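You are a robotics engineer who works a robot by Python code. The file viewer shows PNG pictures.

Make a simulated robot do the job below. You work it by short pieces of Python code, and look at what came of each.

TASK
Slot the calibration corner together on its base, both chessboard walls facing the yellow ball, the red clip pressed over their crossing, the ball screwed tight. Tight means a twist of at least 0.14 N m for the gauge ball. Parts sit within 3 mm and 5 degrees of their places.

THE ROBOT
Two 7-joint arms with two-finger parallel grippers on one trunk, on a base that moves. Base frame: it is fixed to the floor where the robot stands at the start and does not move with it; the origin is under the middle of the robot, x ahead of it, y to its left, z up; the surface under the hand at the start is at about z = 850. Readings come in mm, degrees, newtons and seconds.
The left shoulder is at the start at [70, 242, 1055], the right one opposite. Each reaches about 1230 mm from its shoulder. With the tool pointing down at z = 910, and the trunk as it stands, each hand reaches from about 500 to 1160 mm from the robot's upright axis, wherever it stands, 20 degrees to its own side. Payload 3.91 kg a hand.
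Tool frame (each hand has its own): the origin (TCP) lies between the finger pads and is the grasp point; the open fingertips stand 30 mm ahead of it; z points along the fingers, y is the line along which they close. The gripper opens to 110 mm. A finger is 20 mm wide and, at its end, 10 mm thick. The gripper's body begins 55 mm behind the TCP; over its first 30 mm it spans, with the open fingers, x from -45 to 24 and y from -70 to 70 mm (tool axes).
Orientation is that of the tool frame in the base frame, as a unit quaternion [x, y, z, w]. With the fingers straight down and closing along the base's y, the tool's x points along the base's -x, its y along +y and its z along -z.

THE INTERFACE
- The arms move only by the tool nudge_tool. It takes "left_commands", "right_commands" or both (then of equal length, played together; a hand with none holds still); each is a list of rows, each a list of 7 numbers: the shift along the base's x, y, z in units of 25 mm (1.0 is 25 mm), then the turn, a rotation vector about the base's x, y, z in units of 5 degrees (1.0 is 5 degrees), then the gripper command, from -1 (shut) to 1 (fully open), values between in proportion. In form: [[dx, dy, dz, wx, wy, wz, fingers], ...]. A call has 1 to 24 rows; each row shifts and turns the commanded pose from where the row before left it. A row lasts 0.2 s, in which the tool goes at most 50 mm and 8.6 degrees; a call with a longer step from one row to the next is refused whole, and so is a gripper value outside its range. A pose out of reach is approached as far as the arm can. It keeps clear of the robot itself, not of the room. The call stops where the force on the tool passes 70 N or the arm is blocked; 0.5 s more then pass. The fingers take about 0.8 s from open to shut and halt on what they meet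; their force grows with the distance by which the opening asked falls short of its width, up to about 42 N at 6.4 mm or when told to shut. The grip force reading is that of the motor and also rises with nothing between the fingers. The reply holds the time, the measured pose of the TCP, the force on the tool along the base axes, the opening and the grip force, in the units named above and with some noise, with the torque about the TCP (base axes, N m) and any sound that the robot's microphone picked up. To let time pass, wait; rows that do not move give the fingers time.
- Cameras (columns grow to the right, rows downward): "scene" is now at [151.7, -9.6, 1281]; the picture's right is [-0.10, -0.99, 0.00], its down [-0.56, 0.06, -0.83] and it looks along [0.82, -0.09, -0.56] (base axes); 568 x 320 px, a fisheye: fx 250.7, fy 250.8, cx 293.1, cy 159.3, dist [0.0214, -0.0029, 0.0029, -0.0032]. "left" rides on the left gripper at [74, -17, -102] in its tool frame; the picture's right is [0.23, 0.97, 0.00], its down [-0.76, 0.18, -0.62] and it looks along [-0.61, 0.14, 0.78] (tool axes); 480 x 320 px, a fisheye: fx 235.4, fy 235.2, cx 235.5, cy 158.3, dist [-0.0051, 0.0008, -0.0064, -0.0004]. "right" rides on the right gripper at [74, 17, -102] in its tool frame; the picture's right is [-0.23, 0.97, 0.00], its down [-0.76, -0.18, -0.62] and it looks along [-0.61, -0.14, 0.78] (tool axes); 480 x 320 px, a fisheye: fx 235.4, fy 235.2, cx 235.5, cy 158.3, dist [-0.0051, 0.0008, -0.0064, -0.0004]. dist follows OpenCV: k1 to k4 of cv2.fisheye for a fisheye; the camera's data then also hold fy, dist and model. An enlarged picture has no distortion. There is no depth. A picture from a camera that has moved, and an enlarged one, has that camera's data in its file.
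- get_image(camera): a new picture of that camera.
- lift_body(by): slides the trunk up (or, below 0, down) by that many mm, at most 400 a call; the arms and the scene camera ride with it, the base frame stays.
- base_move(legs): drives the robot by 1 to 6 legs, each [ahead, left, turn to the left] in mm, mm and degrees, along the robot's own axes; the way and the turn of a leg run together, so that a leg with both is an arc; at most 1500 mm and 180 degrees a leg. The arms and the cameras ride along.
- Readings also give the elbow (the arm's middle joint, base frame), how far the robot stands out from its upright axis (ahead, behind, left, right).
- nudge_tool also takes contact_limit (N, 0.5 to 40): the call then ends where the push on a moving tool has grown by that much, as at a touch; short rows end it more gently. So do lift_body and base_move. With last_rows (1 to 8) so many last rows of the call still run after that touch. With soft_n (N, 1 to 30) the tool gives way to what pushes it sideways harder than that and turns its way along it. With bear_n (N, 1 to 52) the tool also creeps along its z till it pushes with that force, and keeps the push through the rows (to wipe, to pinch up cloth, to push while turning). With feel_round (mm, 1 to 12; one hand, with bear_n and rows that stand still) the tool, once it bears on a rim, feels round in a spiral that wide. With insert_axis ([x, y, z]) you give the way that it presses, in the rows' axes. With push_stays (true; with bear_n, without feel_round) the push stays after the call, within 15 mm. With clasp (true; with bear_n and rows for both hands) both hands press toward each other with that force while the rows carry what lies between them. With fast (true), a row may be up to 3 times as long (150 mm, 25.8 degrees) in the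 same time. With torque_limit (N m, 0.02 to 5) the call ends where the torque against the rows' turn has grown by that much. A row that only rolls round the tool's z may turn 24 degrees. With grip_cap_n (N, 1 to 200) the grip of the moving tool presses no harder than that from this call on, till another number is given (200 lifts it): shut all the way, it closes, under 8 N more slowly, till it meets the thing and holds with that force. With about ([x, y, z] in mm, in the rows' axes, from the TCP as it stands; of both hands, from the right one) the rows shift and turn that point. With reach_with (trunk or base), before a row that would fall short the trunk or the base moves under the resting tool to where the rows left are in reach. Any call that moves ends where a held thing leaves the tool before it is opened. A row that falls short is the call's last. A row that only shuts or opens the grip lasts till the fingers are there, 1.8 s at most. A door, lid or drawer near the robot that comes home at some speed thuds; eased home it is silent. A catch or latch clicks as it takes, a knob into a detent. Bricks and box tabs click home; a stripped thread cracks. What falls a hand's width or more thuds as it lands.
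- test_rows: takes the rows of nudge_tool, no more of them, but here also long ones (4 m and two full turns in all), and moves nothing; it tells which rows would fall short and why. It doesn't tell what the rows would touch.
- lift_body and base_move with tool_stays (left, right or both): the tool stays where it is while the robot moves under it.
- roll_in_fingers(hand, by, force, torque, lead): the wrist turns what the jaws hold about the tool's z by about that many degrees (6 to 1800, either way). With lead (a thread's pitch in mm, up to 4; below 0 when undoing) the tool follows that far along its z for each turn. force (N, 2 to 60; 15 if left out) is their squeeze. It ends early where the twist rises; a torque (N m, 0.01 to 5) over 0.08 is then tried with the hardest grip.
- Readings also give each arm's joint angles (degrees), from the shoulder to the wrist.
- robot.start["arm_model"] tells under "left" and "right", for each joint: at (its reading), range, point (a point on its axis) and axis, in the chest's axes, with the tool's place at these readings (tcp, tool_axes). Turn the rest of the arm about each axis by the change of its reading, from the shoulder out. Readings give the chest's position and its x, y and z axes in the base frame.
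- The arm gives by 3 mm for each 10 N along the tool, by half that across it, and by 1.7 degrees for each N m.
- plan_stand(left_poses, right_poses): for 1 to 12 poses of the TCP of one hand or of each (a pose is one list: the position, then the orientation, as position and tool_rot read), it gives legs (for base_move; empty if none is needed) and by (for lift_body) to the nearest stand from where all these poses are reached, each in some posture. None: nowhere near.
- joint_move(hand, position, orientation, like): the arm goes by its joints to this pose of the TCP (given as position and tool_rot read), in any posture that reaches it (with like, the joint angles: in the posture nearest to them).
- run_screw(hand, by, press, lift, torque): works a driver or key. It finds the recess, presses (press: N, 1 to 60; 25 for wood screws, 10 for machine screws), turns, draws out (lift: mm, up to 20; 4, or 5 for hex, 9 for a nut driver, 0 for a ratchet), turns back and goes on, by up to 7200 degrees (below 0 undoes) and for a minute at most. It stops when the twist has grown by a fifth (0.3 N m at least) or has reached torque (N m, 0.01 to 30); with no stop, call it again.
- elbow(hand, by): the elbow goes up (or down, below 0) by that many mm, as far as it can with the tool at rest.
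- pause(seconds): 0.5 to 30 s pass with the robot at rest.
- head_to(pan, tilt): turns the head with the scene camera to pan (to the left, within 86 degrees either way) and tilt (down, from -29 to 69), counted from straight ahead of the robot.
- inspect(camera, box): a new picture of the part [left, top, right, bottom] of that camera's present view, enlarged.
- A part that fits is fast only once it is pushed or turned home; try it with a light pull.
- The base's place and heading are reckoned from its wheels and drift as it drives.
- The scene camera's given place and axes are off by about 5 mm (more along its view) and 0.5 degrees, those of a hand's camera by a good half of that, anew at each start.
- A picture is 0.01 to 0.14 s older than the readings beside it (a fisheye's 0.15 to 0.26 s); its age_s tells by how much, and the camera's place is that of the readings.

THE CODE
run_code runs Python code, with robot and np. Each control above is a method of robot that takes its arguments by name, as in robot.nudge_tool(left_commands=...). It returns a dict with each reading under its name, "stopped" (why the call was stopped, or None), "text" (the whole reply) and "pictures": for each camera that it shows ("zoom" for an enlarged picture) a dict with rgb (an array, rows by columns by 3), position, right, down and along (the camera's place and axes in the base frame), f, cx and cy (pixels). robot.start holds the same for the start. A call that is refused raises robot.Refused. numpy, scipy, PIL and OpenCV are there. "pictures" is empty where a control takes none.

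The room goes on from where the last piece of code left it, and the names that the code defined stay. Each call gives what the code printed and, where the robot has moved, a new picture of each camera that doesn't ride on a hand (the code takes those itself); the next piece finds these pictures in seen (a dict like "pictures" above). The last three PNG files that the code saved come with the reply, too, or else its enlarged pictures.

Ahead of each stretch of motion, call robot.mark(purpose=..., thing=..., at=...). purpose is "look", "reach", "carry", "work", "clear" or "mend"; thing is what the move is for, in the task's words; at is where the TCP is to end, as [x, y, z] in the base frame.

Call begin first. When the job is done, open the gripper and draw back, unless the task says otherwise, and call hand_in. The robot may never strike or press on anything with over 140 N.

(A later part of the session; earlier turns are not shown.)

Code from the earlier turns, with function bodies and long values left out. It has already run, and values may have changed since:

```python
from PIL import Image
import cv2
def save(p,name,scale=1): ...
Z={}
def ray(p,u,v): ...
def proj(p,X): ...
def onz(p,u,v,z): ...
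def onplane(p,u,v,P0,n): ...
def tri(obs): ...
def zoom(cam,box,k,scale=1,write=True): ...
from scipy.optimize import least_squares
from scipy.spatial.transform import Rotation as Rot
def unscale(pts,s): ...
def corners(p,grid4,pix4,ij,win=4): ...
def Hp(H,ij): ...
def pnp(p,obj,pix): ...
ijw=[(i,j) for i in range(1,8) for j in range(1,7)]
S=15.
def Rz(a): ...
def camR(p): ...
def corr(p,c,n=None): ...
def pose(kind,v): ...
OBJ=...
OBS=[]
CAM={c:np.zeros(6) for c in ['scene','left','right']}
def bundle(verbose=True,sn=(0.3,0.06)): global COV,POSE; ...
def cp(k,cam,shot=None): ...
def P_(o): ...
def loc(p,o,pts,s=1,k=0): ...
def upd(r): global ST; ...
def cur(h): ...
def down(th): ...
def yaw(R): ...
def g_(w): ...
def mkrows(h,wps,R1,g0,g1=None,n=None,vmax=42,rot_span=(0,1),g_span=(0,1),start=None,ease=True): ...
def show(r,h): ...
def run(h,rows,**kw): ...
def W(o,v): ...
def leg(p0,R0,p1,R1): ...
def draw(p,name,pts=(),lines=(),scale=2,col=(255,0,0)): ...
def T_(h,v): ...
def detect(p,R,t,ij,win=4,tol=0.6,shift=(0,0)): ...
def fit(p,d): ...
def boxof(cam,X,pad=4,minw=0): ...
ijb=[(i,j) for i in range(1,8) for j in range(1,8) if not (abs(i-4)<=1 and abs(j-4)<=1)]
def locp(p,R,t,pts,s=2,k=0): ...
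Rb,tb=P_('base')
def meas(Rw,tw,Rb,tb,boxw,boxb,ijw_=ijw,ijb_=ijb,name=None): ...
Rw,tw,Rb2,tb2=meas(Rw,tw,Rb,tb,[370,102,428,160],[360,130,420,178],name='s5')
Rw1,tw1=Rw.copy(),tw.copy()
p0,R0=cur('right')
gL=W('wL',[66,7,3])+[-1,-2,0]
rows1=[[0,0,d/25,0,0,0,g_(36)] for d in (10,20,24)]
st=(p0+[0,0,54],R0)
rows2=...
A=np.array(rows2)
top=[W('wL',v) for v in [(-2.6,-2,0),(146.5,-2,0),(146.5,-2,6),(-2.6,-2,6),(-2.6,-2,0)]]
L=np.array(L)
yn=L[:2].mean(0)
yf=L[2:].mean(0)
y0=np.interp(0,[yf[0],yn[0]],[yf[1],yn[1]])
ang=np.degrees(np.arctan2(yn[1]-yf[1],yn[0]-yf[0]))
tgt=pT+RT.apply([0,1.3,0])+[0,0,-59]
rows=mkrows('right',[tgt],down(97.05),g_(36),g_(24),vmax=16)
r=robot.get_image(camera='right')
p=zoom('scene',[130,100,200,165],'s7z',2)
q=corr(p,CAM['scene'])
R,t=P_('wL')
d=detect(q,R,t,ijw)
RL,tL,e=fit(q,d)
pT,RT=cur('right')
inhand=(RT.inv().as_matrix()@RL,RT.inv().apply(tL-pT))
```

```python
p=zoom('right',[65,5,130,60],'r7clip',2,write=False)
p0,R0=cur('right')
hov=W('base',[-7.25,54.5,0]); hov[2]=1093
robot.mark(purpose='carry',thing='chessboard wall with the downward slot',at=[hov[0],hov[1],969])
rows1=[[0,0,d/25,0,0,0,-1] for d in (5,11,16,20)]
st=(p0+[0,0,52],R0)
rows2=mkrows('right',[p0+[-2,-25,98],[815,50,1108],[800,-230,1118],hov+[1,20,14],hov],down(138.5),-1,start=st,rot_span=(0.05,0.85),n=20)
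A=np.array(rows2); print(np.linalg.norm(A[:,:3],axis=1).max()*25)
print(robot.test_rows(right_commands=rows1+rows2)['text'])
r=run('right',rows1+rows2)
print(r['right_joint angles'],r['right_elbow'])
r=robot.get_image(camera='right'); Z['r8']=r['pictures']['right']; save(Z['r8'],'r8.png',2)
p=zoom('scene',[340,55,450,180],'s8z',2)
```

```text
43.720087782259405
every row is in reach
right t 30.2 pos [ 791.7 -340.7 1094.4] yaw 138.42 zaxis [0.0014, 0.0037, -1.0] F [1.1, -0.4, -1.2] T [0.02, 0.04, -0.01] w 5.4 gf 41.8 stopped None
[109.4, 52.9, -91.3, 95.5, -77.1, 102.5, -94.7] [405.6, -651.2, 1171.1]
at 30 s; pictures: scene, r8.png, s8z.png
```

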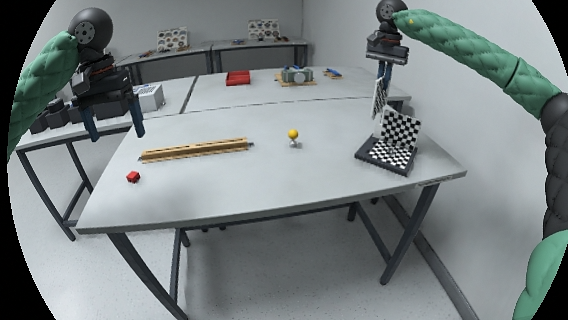

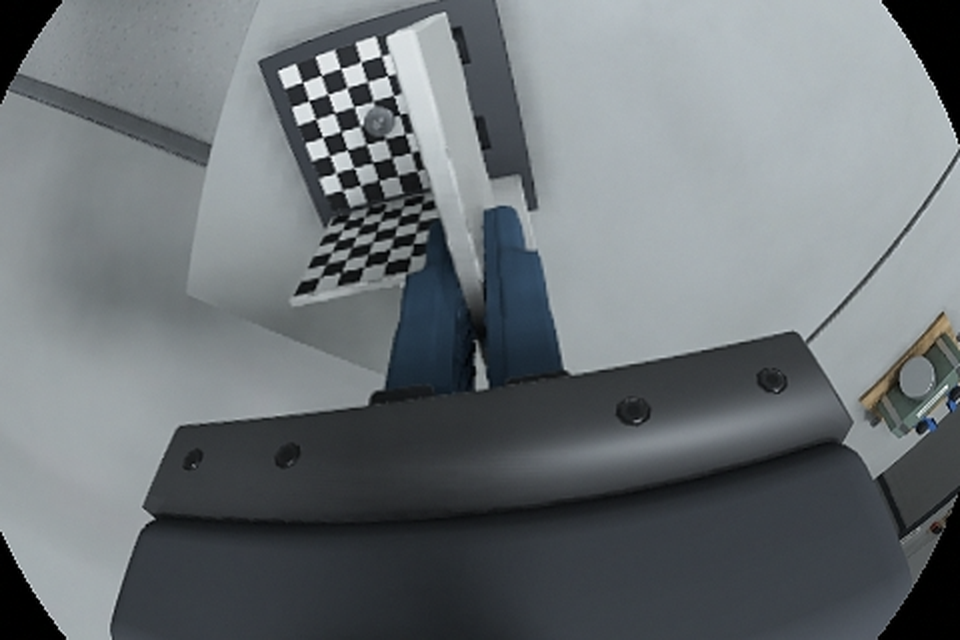

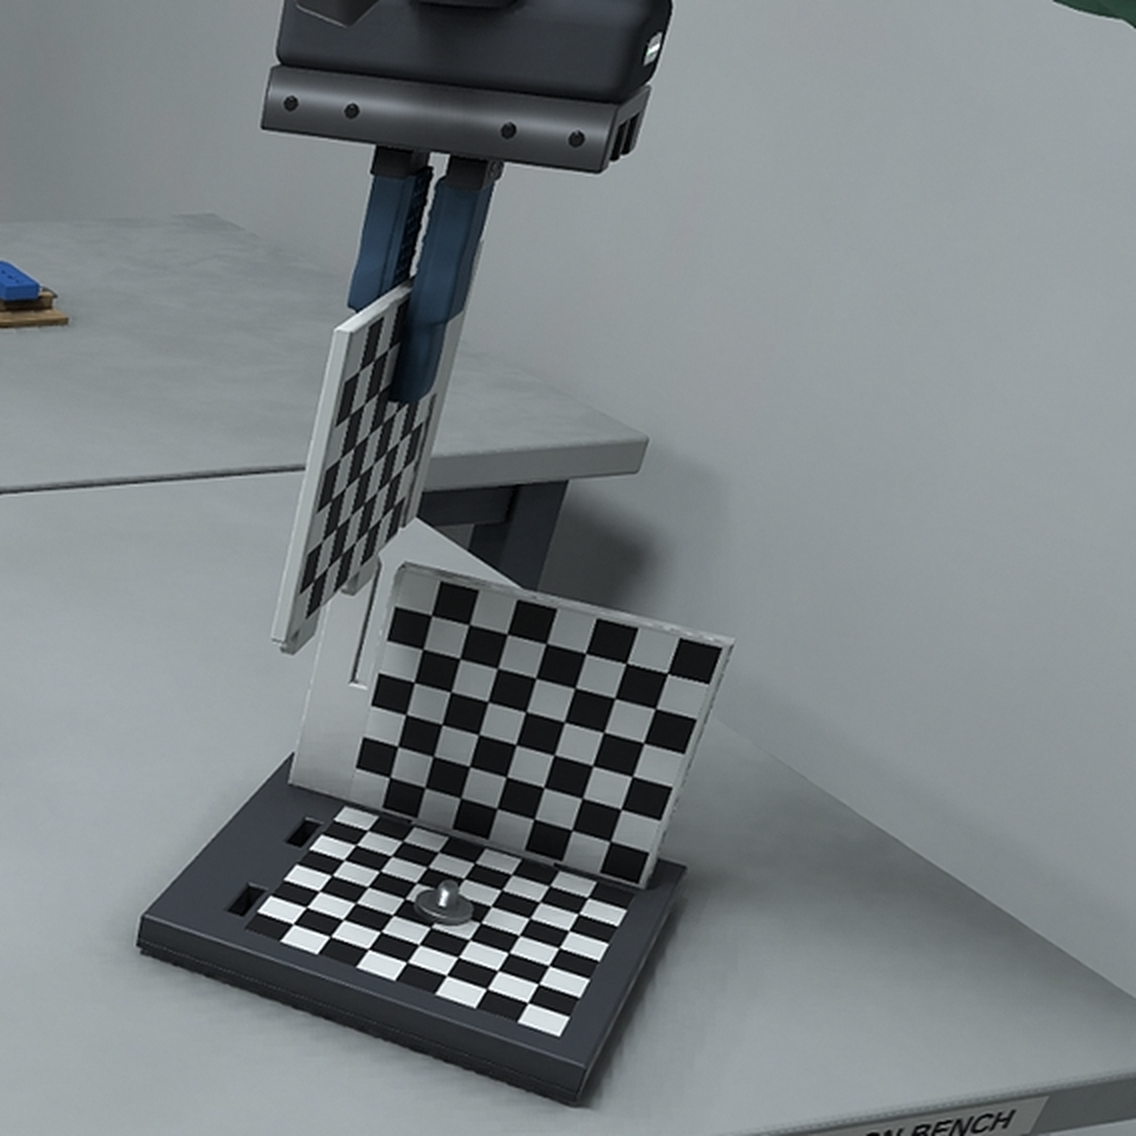

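```python
from scipy.ndimage import map_coordinates
def detect2(p,R,t,ij,H=None,px=24,win=7,tol=1.6,dbg=None):
    ij=np.array(ij,float); g=cv2.cvtColor(p['rgb'],cv2.COLOR_RGB2GRAY).astype(np.float32)
    if H is None:
        G=np.array([(0,0),(8,0),(8,7),(0,7)],float)
        H=cv2.getPerspectiveTransform(G.astype(np.float32),proj(p,np.c_[G*S,np.zeros(4)]@R.T+t).astype(np.float32))
    A=np.array([[1/px,0,-2],[0,1/px,-2],[0,0,1.]])
    for it in range(4):
        im=cv2.warpPerspective(g,H@A,(12*px,12*px),flags=cv2.INTER_CUBIC|cv2.WARP_INVERSE_MAP)
        q=(ij+2)*px
        q2=cv2.cornerSubPix(cv2.GaussianBlur(im,(0,0),1.0),q.astype(np.float32).reshape(-1,1,2),(win+(3 if it==0 else 0),)*2,(-1,-1),(3,50,0.001)).reshape(-1,2).astype(float)
        V=[map_coordinates(im,(q2+np.array(d)*px)[:,::-1].T,order=1,mode='nearest') for d in [(.3,.3),(-.3,-.3),(.3,-.3),(-.3,.3)]]
        c=np.maximum(np.minimum(V[0],V[1])-np.maximum(V[2],V[3]),np.minimum(V[2],V[3])-np.maximum(V[0],V[1]))
        ok=(c>0.45*np.percentile(c,70))&(c>8)
        H2,m=cv2.findHomography(q[ok],q2[ok],cv2.RANSAC,tol)
        ok[ok]=m.ravel()>0
        pix=Hp(H@A,q2); H=H@A@H2@np.linalg.inv(A)
    if dbg: 
        o=cv2.cvtColor(np.clip(im,0,255).astype(np.uint8),cv2.COLOR_GRAY2RGB)
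        for u in q2[ok]: cv2.circle(o,(int(round(u[0])),int(round(u[1]))),1,(255,0,0),-1)
        Image.fromarray(o).resize((864,864)).save(dbg)
    return ij[ok],pix[ok]
def fit2(p,d,R,t):
    obj=np.c_[d[0]*S,np.zeros(len(d[0]))]; c=obj.mean(0)
    def f(x):
        R2=Rot.from_rotvec(x[3:]).as_matrix()@R
        return (proj(p,(obj-c)@R2.T+R@c+t+x[:3])-d[1]).ravel()
    s=least_squares(f,np.zeros(6),loss='soft_l1',f_scale=0.3); R2=Rot.from_rotvec(s.x[3:]).as_matrix()@R
    return R2,R@c+t+s.x[:3]-R2@c,float(np.sqrt(np.mean(s.fun**2)))
pT,RT=cur('right')
RL=RT.as_matrix()@inhand[0]; tL=pT+RT.apply([66,-3,-9.7])
pL=corr(zoom('scene',[362,72,402,120],'s8L',2),CAM['scene'])
draw(pL,'chk.png',pts=[RL@np.array([i*15,j*15,0])+tL for i in range(9) for j in range(8)])
p=zoom('right',[120,0,280,160],'r8z',2)
```

```text
at 30 s; pictures: s8L.png, chk.png, r8z.png
```

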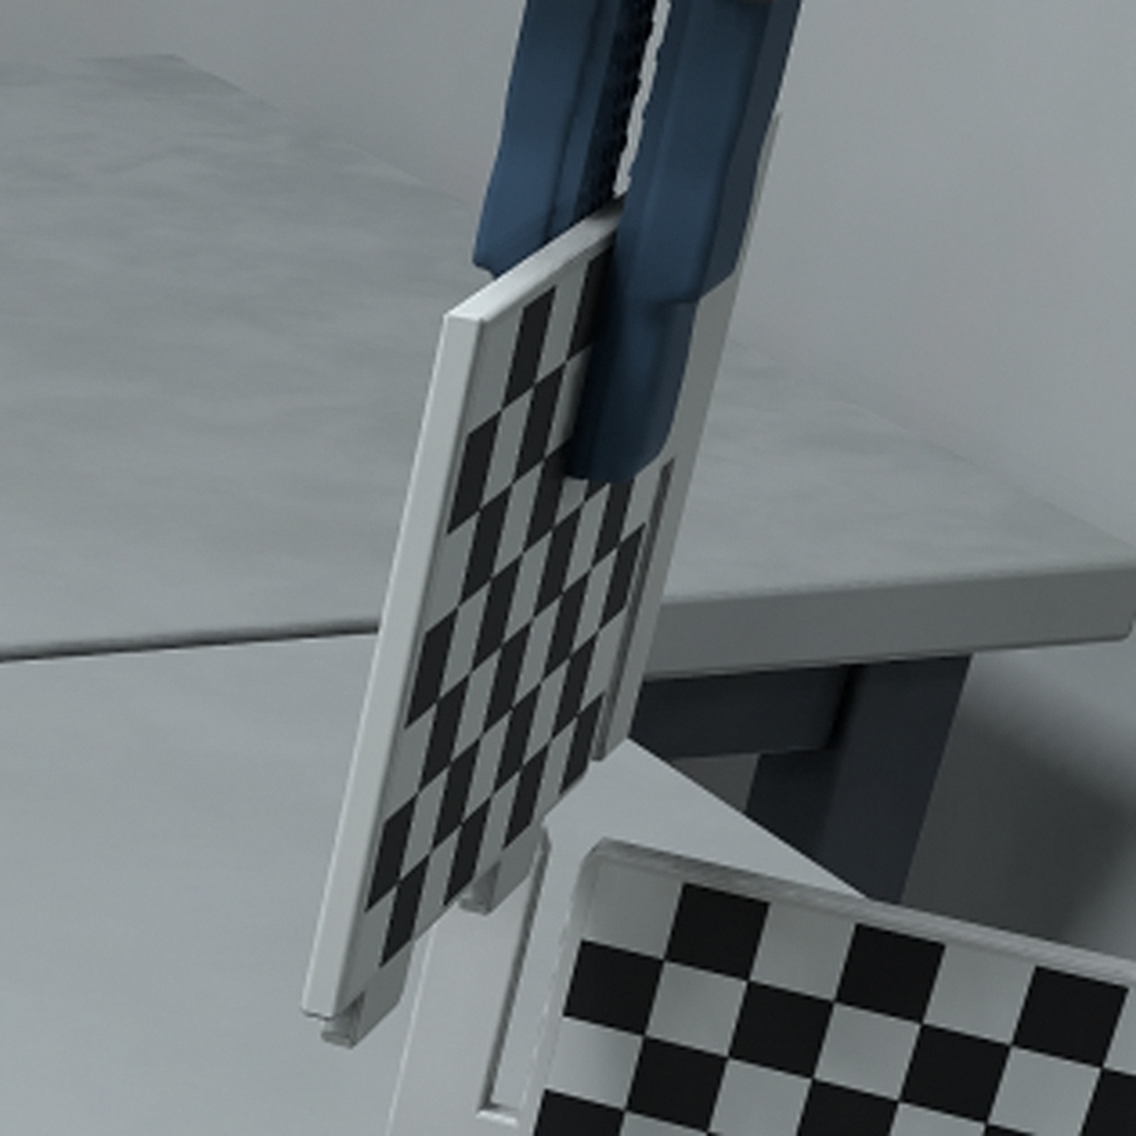

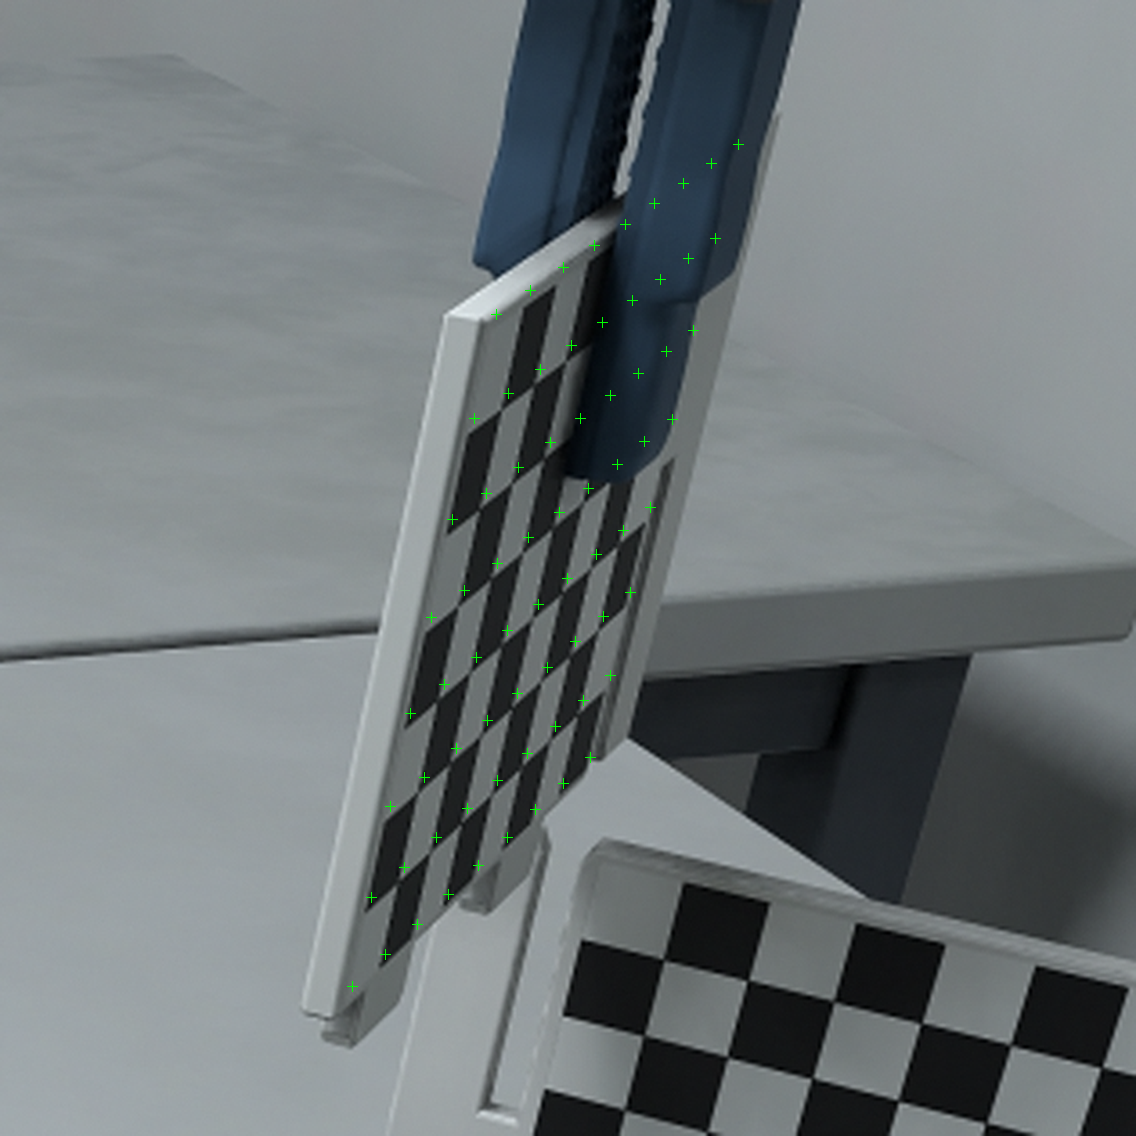

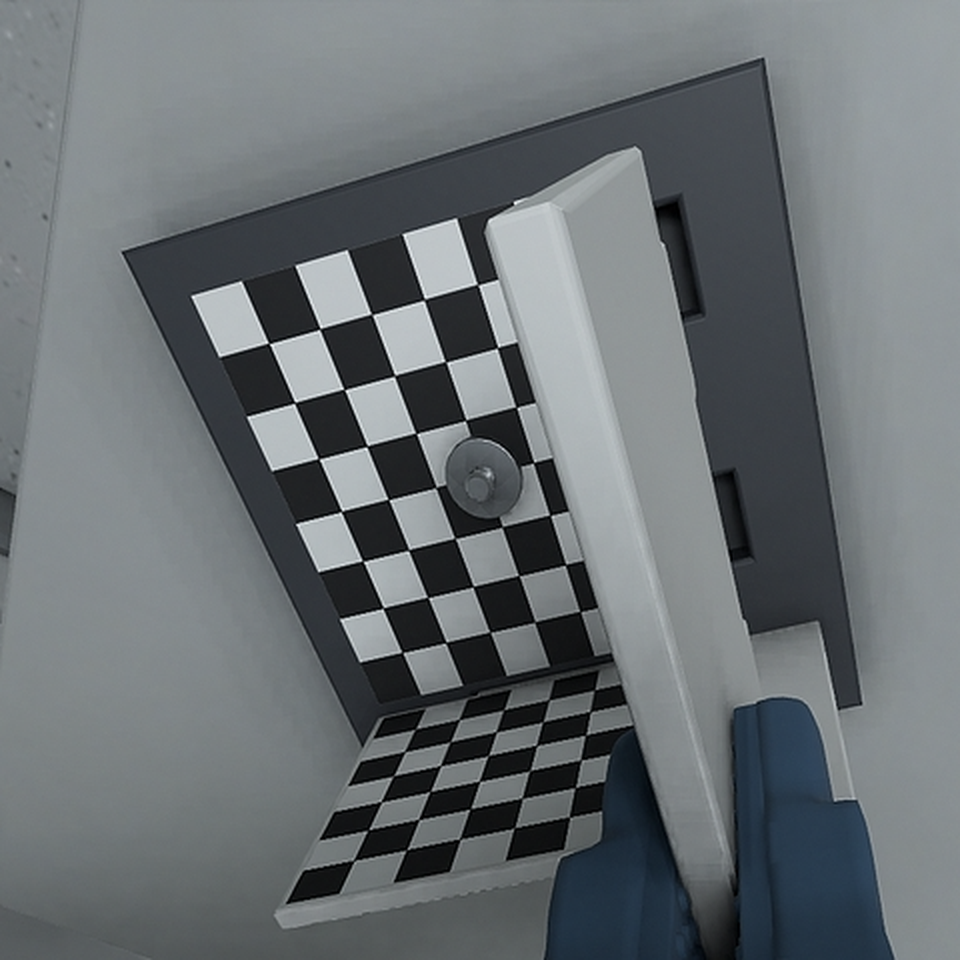

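```python
tL=tL+[0,0,-2.6]
def rel(Ra,ta,Rb_,tb_): return Ra.T@Rb_,Ra.T@(tb_-ta)
def measL(RL,tL,box,name='mL',dbg=None,ij=ijw):
    pL=corr(zoom('scene',box,name,2,write=False),CAM['scene'])
    d=detect2(pL,RL,tL,ij,dbg=dbg); RL,tL,e=fit2(pL,d,RL,tL); return RL,tL,len(d[0]),e
def measB(Rb,tb,box=[356,134,420,178],ij=ijb):
    pb=corr(zoom('scene',box,'mb',2,write=False),CAM['scene']); d=detect2(pb,Rb,tb,ij); Rb,tb,e=fit2(pb,d,Rb,tb); return Rb,tb,len(d[0]),e
for k in range(3):
    RL,tL,n,e=measL(RL,tL,[362+k,72+k,402+k,120+k],dbg='dbg.png')
    Rb2,tb2,nb,eb=measB(Rb,tb,[356+k,134+k,420+k,178+k])
    Rw1,tw1,nw,ew=measL(Rw1,tw1,[374+k,102+k,426+k,152+k],name='mR')
    A,a=rel(Rb2,tb2,RL,tL); B,b=rel(Rb2,tb2,Rw1,tw1)
    print(n,round(e,2),nb,round(eb,2),nw,round(ew,2),'base',tb2)
    print(' L',a,A.T.round(4).tolist(),'slot mouth',A@[127.25,107,3]+a,'far',A@[22,117,3]+a)
    print(' R',b,B.T.round(4).tolist(),'slot mouth',B@[-6.7,-2,3]+b)
q=corr(Z['r8z'],CAM['right'])
d8=detect2(q,Rb,tb,[x for x in ijb if x[0]>=3]); Rh,th,e=fit2(q,d8,Rb,tb); print('hand',len(d8[0]),e,th,Rh.T.round(4).tolist())
d8w=detect2(q,Rw1,tw1,[x for x in ijw if x[0]>=3]); Rhw,thw,e=fit2(q,d8w,Rw1,tw1); B,b=rel(Rh,th,Rhw,thw); print(' R',len(d8w[0]),e,b,B.T.round(4).tolist(),'slot mouth',B@[-6.7,-2,3]+b)
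print('tcp',Rh.T@(pT-th),'cam',Rh.T@(q['position']-th))
print('top near',locp(q,Rh,th,[(486,228),(563,208)],k=a[2]-2),'bottom back',locp(q,Rh,th,[(641,153),(660,240),(748,630)],k=a[2]+107))
```

```text
31 0.17 40 0.1 42 0.07 base [ 827.05 -382.82  872.  ]
 L [  -5.28  121.83 -229.96] [[-0.0008, -1.0, -0.0007], [-0.0009, -0.0006, 1.0], [-1.0, 0.0008, -0.0009]] slot mouth [  -8.48   -5.48 -123.04] far [  -8.4    99.76 -112.97]
 R [  -0.65   -4.46 -106.94] [[1.0, -0.0005, 0.0001], [-0.0001, -0.0009, 1.0], [-0.0005, -1.0, -0.0009]] slot mouth [  -7.35   -7.45 -108.95]
31 0.18 40 0.08 42 0.08 base [ 827.73 -383.11  871.7 ]
 L [  -5.08  122.37 -230.22] [[-0.0008, -1.0, -0.0004], [-0.0008, -0.0004, 1.0], [-1.0, 0.0008, -0.0008]] slot mouth [  -8.26   -4.92 -123.27] far [  -8.19  100.33 -113.23]
 R [  -0.41   -3.79 -107.26] [[1.0, -0.0005, 0.0001], [-0.0001, -0.0007, 1.0], [-0.0005, -1.0, -0.0007]] slot mouth [  -7.11   -6.78 -109.26]
31 0.18 40 0.1 42 0.08 base [ 826.69 -382.69  872.19]
 L [  -5.64  120.68 -229.44] [[-0.0005, -1.0, -0.0011], [-0.001, -0.0011, 1.0], [-1.0, 0.0005, -0.001]] slot mouth [  -8.8    -6.69 -122.59] far [  -8.76   98.55 -112.47]
 R [  -0.77   -4.89 -106.74] [[1.0, -0.0006, 0.0002], [-0.0002, -0.0009, 1.0], [-0.0006, -1.0, -0.0009]] slot mouth [  -7.47   -7.88 -108.74]
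hand 26 0.04418166661758234 [ 826.13 -383.06  871.59] [[-0.6616, -0.7499, 0.0025], [-0.7499, 0.6616, 0.0002], [-0.0018, -0.0017, -1.0]]
 R 30 0.042505134817224316 [  -0.32   -3.94 -107.53] [[1.0, -0.0003, 0.002], [-0.002, 0.0001, 1.0], [-0.0003, -1.0, 0.0001]] slot mouth [  -7.02   -6.94 -109.54]
tcp [  -8.43   53.89 -222.82] cam [ -22.79  128.69 -326.94]
top near [[ -4.88 125.02]
 [-10.86 124.89]] bottom back [[-11.1  124.48]
 [-11.12 113.  ]
 [-11.83  46.43]]
at 30 s; pictures: dbg.png
```

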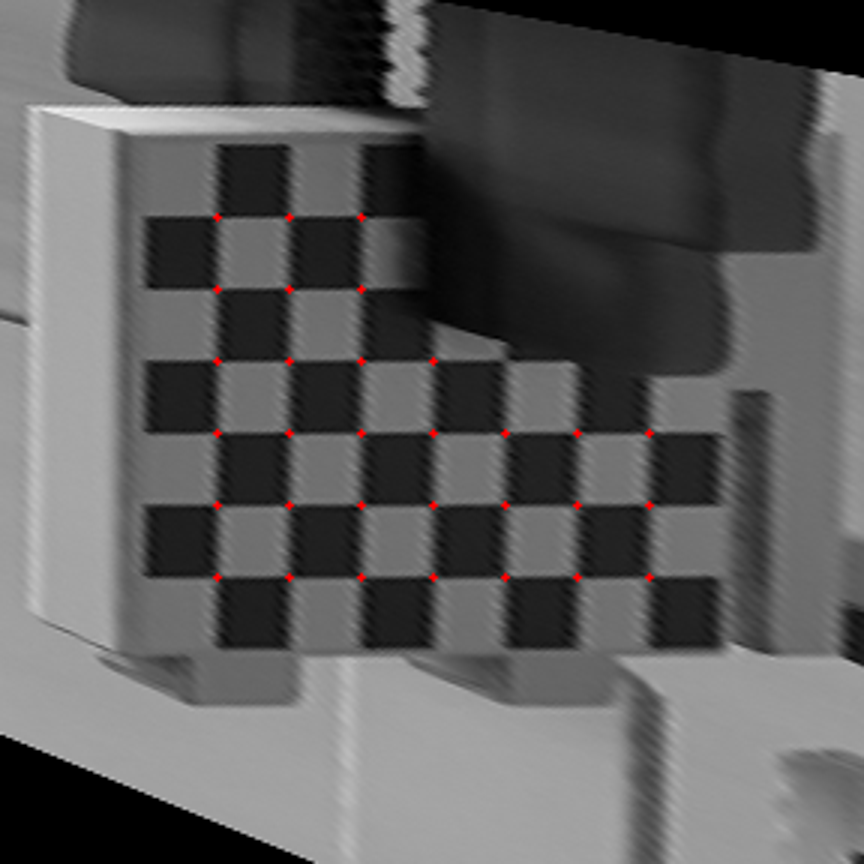

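```python
OBJ['wR1']=('w',[*tw1,-41.5,0,0],0.3)
OBS.append(('right','r8',Z['r8z'],'base',*d8)); OBS.append(('right','r8',Z['r8z'],'wR1',*d8w))
p0,R0=cur('right')
d=Rb@np.array([1.2,-2.2,11.0])
rows=[list(np.r_[d*f/25,0,0,0,-1]) for f in (0.35,0.4,0.25)]
r=run('right',rows); tL=tL+d
def both(n=2,boxL=[360,74,402,124],ijR=ijw,ijB=ijb):
    global RL,tL,Rw1,tw1
    for k in range(n):
        RL,tL,nn,e=measL(RL,tL,np.array(boxL)+k)
        Rb2,tb2,nb,eb=measB(Rb,tb,[356+k,134+k,420+k,178+k],ij=ijB)
        Rw1,tw1,nw,ew=measL(Rw1,tw1,[374+k,102+k,426+k,152+k],name='mR',ij=ijR)
        A,a=rel(Rb2,tb2,RL,tL); B,b=rel(Rb2,tb2,Rw1,tw1)
        print(nn,round(e,2),nb,round(eb,2),nw,round(ew,2),'base',tb2,'yaw %.2f'%np.degrees(np.arctan2(Rb2[1,0],Rb2[0,0])))
        print(' L',a,A.T.round(4).tolist(),'slot mouth',A@[126.8,107,3]+a,'far',A@[22,117,3]+a)
        print(' R',b,B.T.round(4).tolist(),'slot mouth',B@[-6.7,-2,3]+b)
    return a
a=both(3)
def handcheck(a,name):
    q=corr(zoom('right',[120,0,280,160],name,2),CAM['right'])
    d8=detect2(q,Rb,tb,[x for x in ijb if x[0]>=3]); Rh,th,e=fit2(q,d8,Rb,tb); print('hand',len(d8[0]),e,th)
    print('top near',locp(q,Rh,th,[(486,228),(563,208)],k=a[2]-2),'bottom back',locp(q,Rh,th,[(641,153),(660,240),(748,630)],k=a[2]+107))
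    return q,Rh,th
q,Rh,th=handcheck(a,'r9z')
p=zoom('scene',[368,95,398,125],'s9c',2)
```

```text
right t 31.2 pos [ 791.1 -342.4 1084.3] yaw 138.42 zaxis [0.0014, 0.0037, -1.0] F [0.0, 0.4, -1.8] T [-0.01, -0.03, 0.0] w 5.4 gf 41.4 stopped None
31 0.15 40 0.1 42 0.07 base [ 826.95 -382.78  872.12] yaw -131.49
 L [  -5.35  120.6  -220.6 ] [[-0.0008, -1.0, -0.0013], [-0.0011, -0.0013, 1.0], [-1.0, 0.0008, -0.0011]] slot mouth [  -8.57   -6.35 -113.77] far [  -8.49   98.44 -103.63]
 R [  -0.64   -4.43 -106.95] [[1.0, -0.0003, 0.0], [-0.0, -0.001, 1.0], [-0.0003, -1.0, -0.001]] slot mouth [  -7.34   -7.43 -108.96]
31 0.2 40 0.09 42 0.08 base [ 827.63 -383.07  871.82] yaw -131.50
 L [  -5.02  121.7  -221.1 ] [[-0.0012, -1.0, -0.0006], [-0.0008, -0.0006, 1.0], [-1.0, 0.0012, -0.0008]] slot mouth [  -8.25   -5.17 -114.18] far [  -8.13   99.63 -104.12]
 R [  -0.41   -3.79 -107.25] [[1.0, -0.0005, 0.0], [-0.0, -0.0011, 1.0], [-0.0005, -1.0, -0.0011]] slot mouth [  -7.12   -6.78 -109.26]
31 0.21 40 0.1 42 0.09 base [ 826.61 -382.66  872.29] yaw -131.49
 L [  -5.47  120.41 -220.49] [[-0.0008, -1.0, -0.0008], [-0.0009, -0.0008, 1.0], [-1.0, 0.0008, -0.0009]] slot mouth [  -8.67   -6.48 -113.6 ] far [  -8.59   98.31 -103.51]
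 R [  -0.77   -4.85 -106.75] [[1.0, -0.0004, 0.0002], [-0.0002, -0.0011, 1.0], [-0.0004, -1.0, -0.0011]] slot mouth [  -7.47   -7.84 -108.75]
hand 26 0.03938517048078311 [ 826.42 -384.13  871.16]
top near [[ -5.08 123.82]
 [-11.02 123.69]] bottom back [[-11.14 123.31]
 [-11.17 111.86]
 [-11.88  45.47]]
at 31 s; pictures: scene, r9z.png, s9c.png
```

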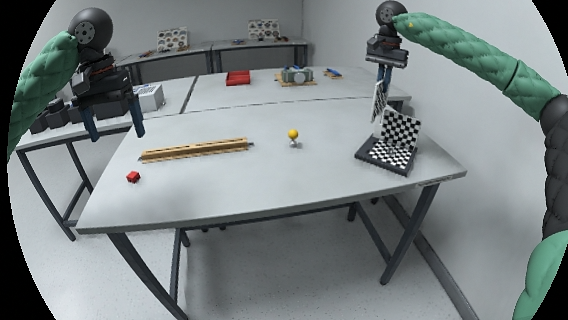

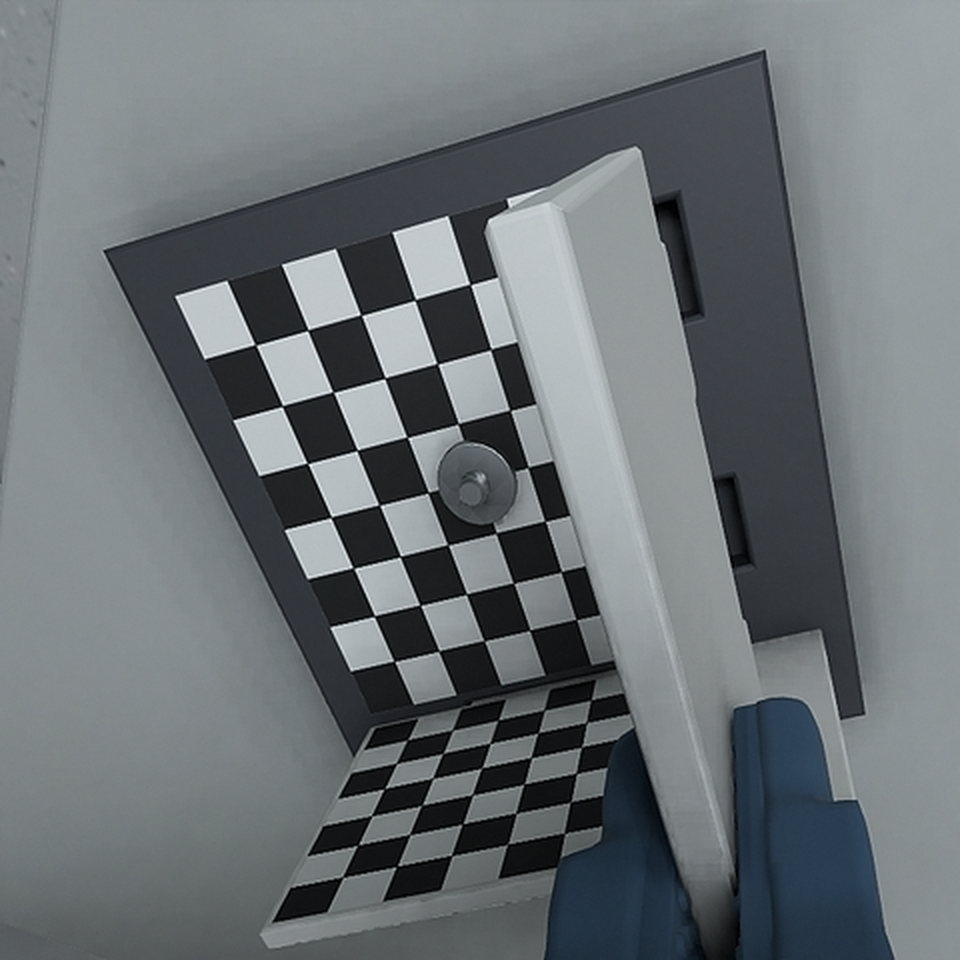

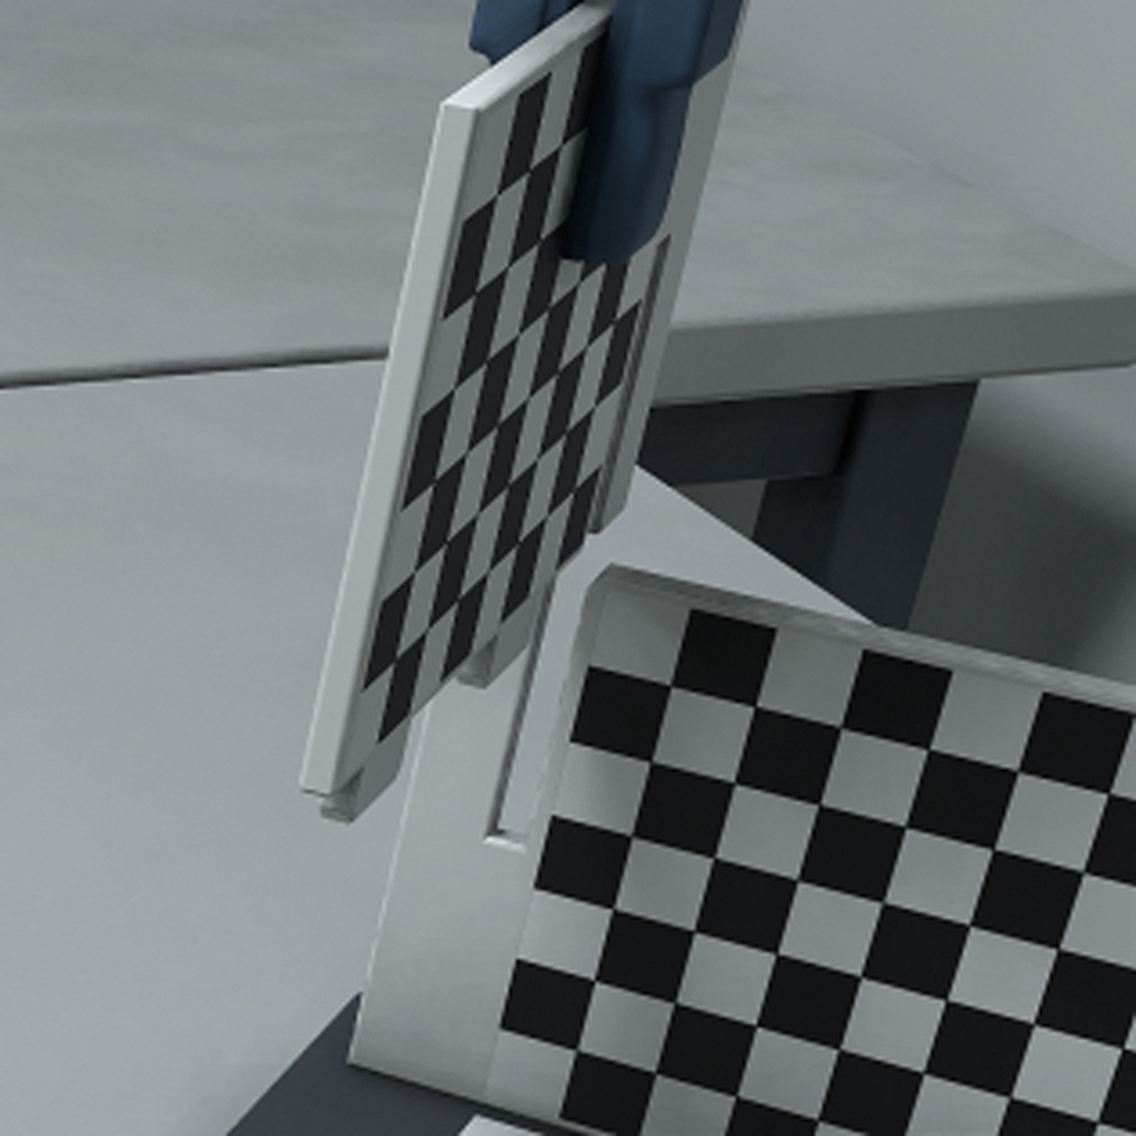

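```python
robot.mark(purpose='work',thing='second chessboard wall slotted over the first and into the base',at=[791,-343,970])
d=Rb@np.array([1.1,-1.1,2.0])
rows=[list(np.r_[d/25,0,0,0,-1])]+[[0,0,-2.5/25,0,0,0,-1]]*4+[[0,0,-5/25,0,0,0,-1]]*17
p0,_=cur('right')
r=run('right',rows,contact_limit=6)
p1,_=cur('right'); tL=tL+Rb@np.array([1.1,-1.1,0])+[0,0,p1[2]-p0[2]]
print(p1-p0)
p=zoom('scene',[352,98,428,176],'s10',2)
q=corr(p,CAM['scene']); draw(q,'chk.png',pts=[RL@np.array([i*15,j*15,0])+tL for i in range(9) for j in range(8)])
```

```text
right t 36.1 pos [ 792.9 -343.7  986.9] yaw 138.42 zaxis [-0.0019, 0.0007, -1.0] F [-0.6, -0.5, -1.1] T [-0.04, 0.03, -0.07] w 5.4 gf 41.8 stopped None
[  1.8  -1.3 -97.4]
at 36 s; pictures: scene, s10.png, chk.png
```

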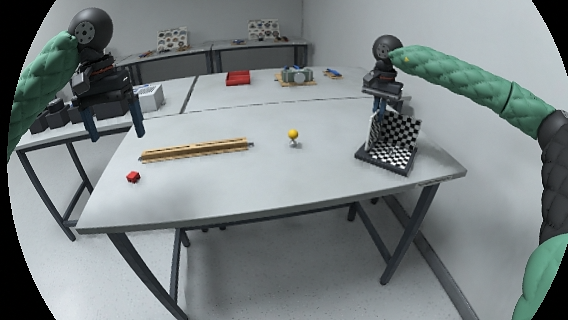

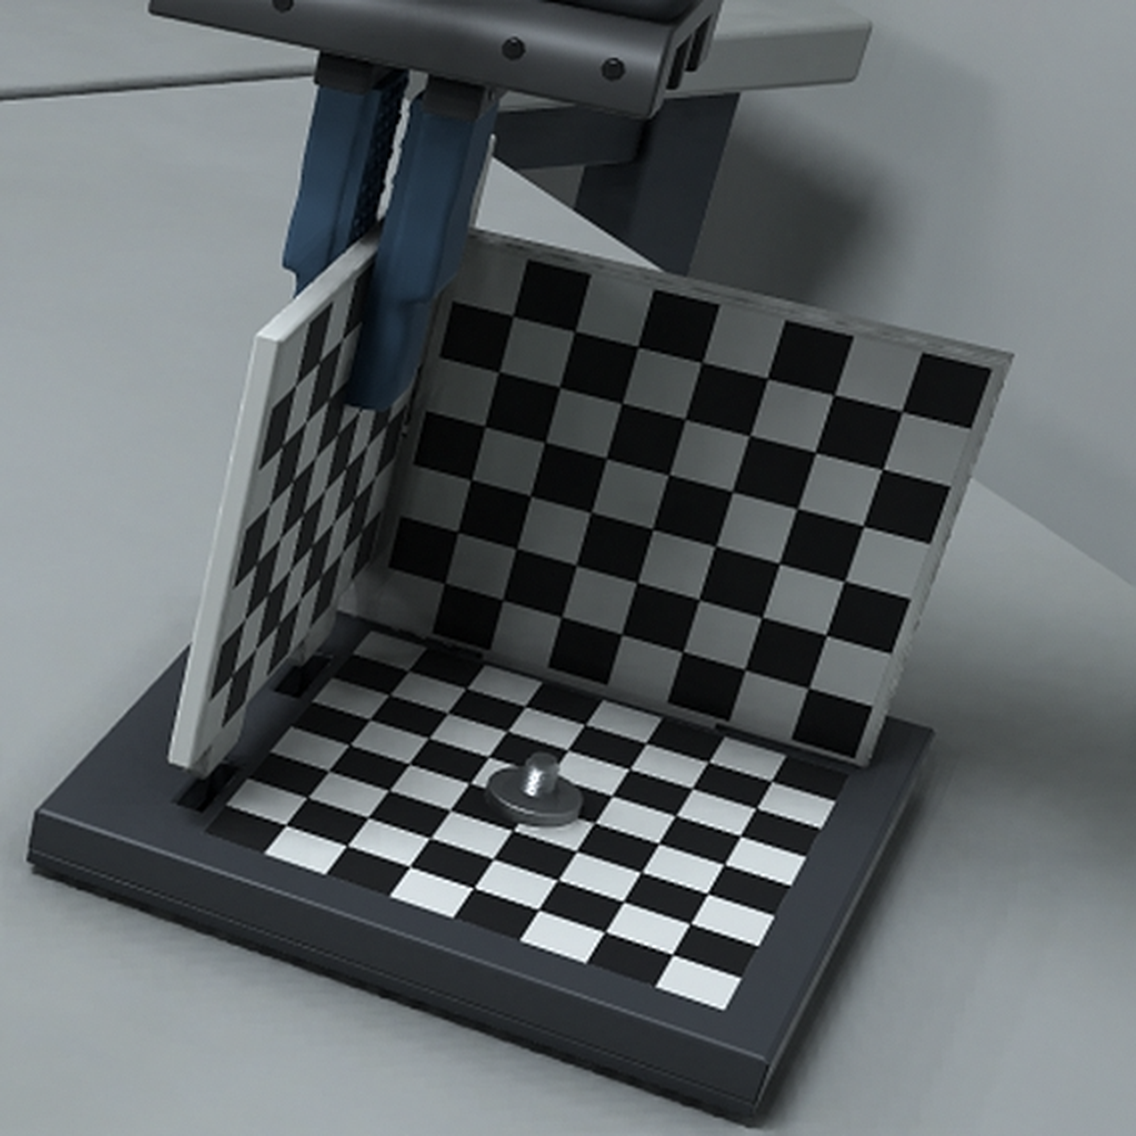

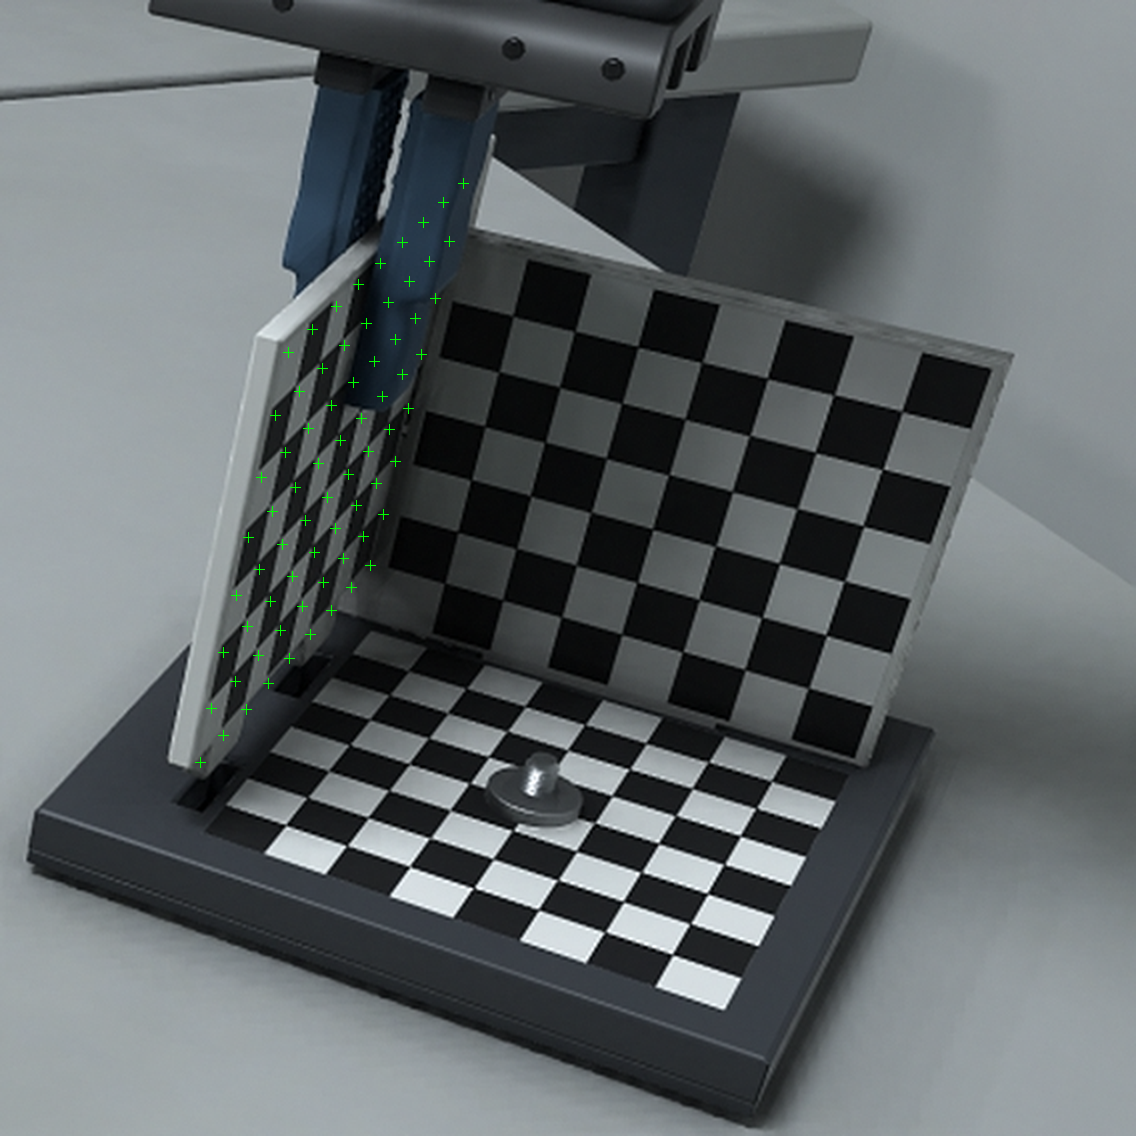

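```python
tL=tL+[0,0,1]
a=both(2,boxL=[358,104,398,154])
q,Rh,th=handcheck(a,'r10z')
```

```text
31 0.21 37 0.13 42 0.12 base [ 827.33 -383.12  871.85] yaw -131.51
 L [  -5.32  118.77 -124.15] [[0.0018, -1.0, -0.0001], [0.0003, -0.0001, 1.0], [-1.0, -0.0018, 0.0003]] slot mouth [ -8.07  -8.05 -17.17] far [-8.26 96.75 -7.16]
 R [  -0.78   -4.05 -107.14] [[1.0, 0.0004, -0.0015], [0.0015, -0.0013, 1.0], [0.0004, -1.0, -0.0013]] slot mouth [  -7.48   -7.05 -109.13]
31 0.2 37 0.11 42 0.11 base [ 827.96 -383.36  871.57] yaw -131.51
 L [  -5.28  118.68 -124.03] [[0.0022, -1.0, -0.0003], [0.0001, -0.0003, 1.0], [-1.0, -0.0022, 0.0001]] slot mouth [ -7.99  -8.16 -17.07] far [-8.22 96.64 -7.04]
 R [  -0.55   -3.44 -107.41] [[1.0, 0.0001, -0.0014], [0.0014, -0.0013, 1.0], [0.0001, -1.0, -0.0013]] slot mouth [  -7.25   -6.44 -109.41]
hand 26 0.0877534068775472 [ 826.2  -384.64  870.91]
top near [[ -5.36 122.29]
 [-11.29 122.15]] bottom back [[-11.23 121.69]
 [-11.23 110.25]
 [-11.78  43.91]]
at 36 s; pictures: r10z.png
```

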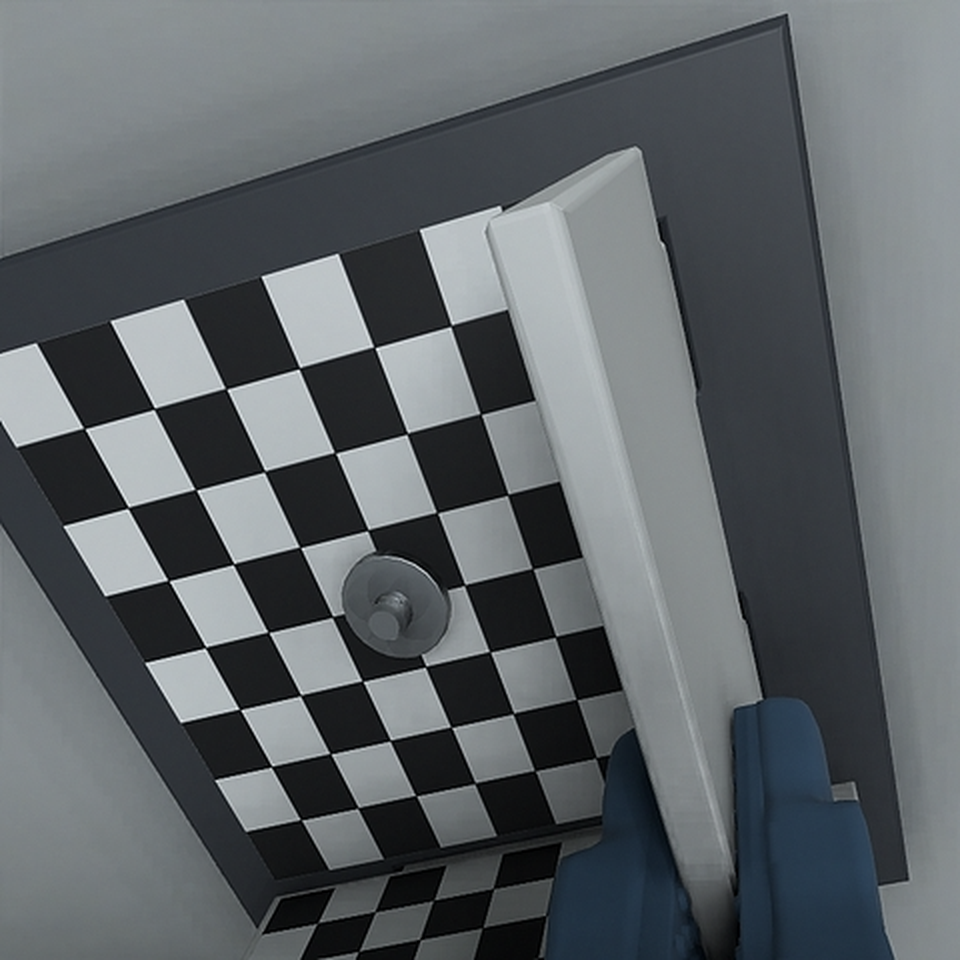

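```python
d=Rb@np.array([1.0,0.2,3.0])
rows=[list(np.r_[d/25,0,0,0,-1])]+[[0,0,-2.5/25,0,0,0,-1]]*9
p0,_=cur('right')
r=run('right',rows,contact_limit=15)
p1,_=cur('right'); print(p1-p0)
tL=tL+Rb@np.array([0.9,0,17.0])
a=both(2,boxL=[357,108,397,158])
p=zoom('scene',[352,98,428,176],'s11',2)
p=zoom('right',[120,0,280,160],'r11z',2)
```

```text
right t 38.8 pos [ 791.5 -345.2  972.6] yaw 138.42 zaxis [-0.0012, 0.0026, -1.0] F [0.5, -0.9, 0.7] T [-0.11, -0.13, 0.02] w 5.4 gf 41.8 stopped stopped in row 10 (right hand): the force on the tool changed by as much as was asked; the commanded pose now lies on the row's line, as far along as the tool got
[ -1.4  -1.5 -14.3]
30 0.23 34 0.11 41 0.13 base [ 827.39 -383.29  872.09] yaw -131.51
 L [  -4.25  119.38 -107.22] [[-0.0009, -1.0, -0.0002], [0.0004, -0.0002, 1.0], [-1.0, 0.0009, 0.0004]] slot mouth [-7.31 -7.43 -0.25] far [-7.22 97.36  9.77]
 R [  -0.07   -4.   -107.32] [[1.0, -0.001, 0.0002], [-0.0002, 0.0007, 1.0], [-0.001, -1.0, 0.0007]] slot mouth [  -6.77   -7.   -109.32]
30 0.23 34 0.11 41 0.13 base [ 827.84 -383.39  871.93] yaw -131.49
 L [  -4.15  119.49 -107.2 ] [[-0.0005, -1.0, -0.0006], [0.0007, -0.0006, 1.0], [-1.0, 0.0005, 0.0007]] slot mouth [-7.14 -7.37 -0.28] far [-7.08 97.42  9.79]
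 R [   0.15   -3.42 -107.56] [[1.0, -0.0008, 0.0001], [-0.0001, -0.0001, 1.0], [-0.0008, -1.0, -0.0001]] slot mouth [  -6.55   -6.42 -109.56]
at 39 s; pictures: scene, s11.png, r11z.png
```

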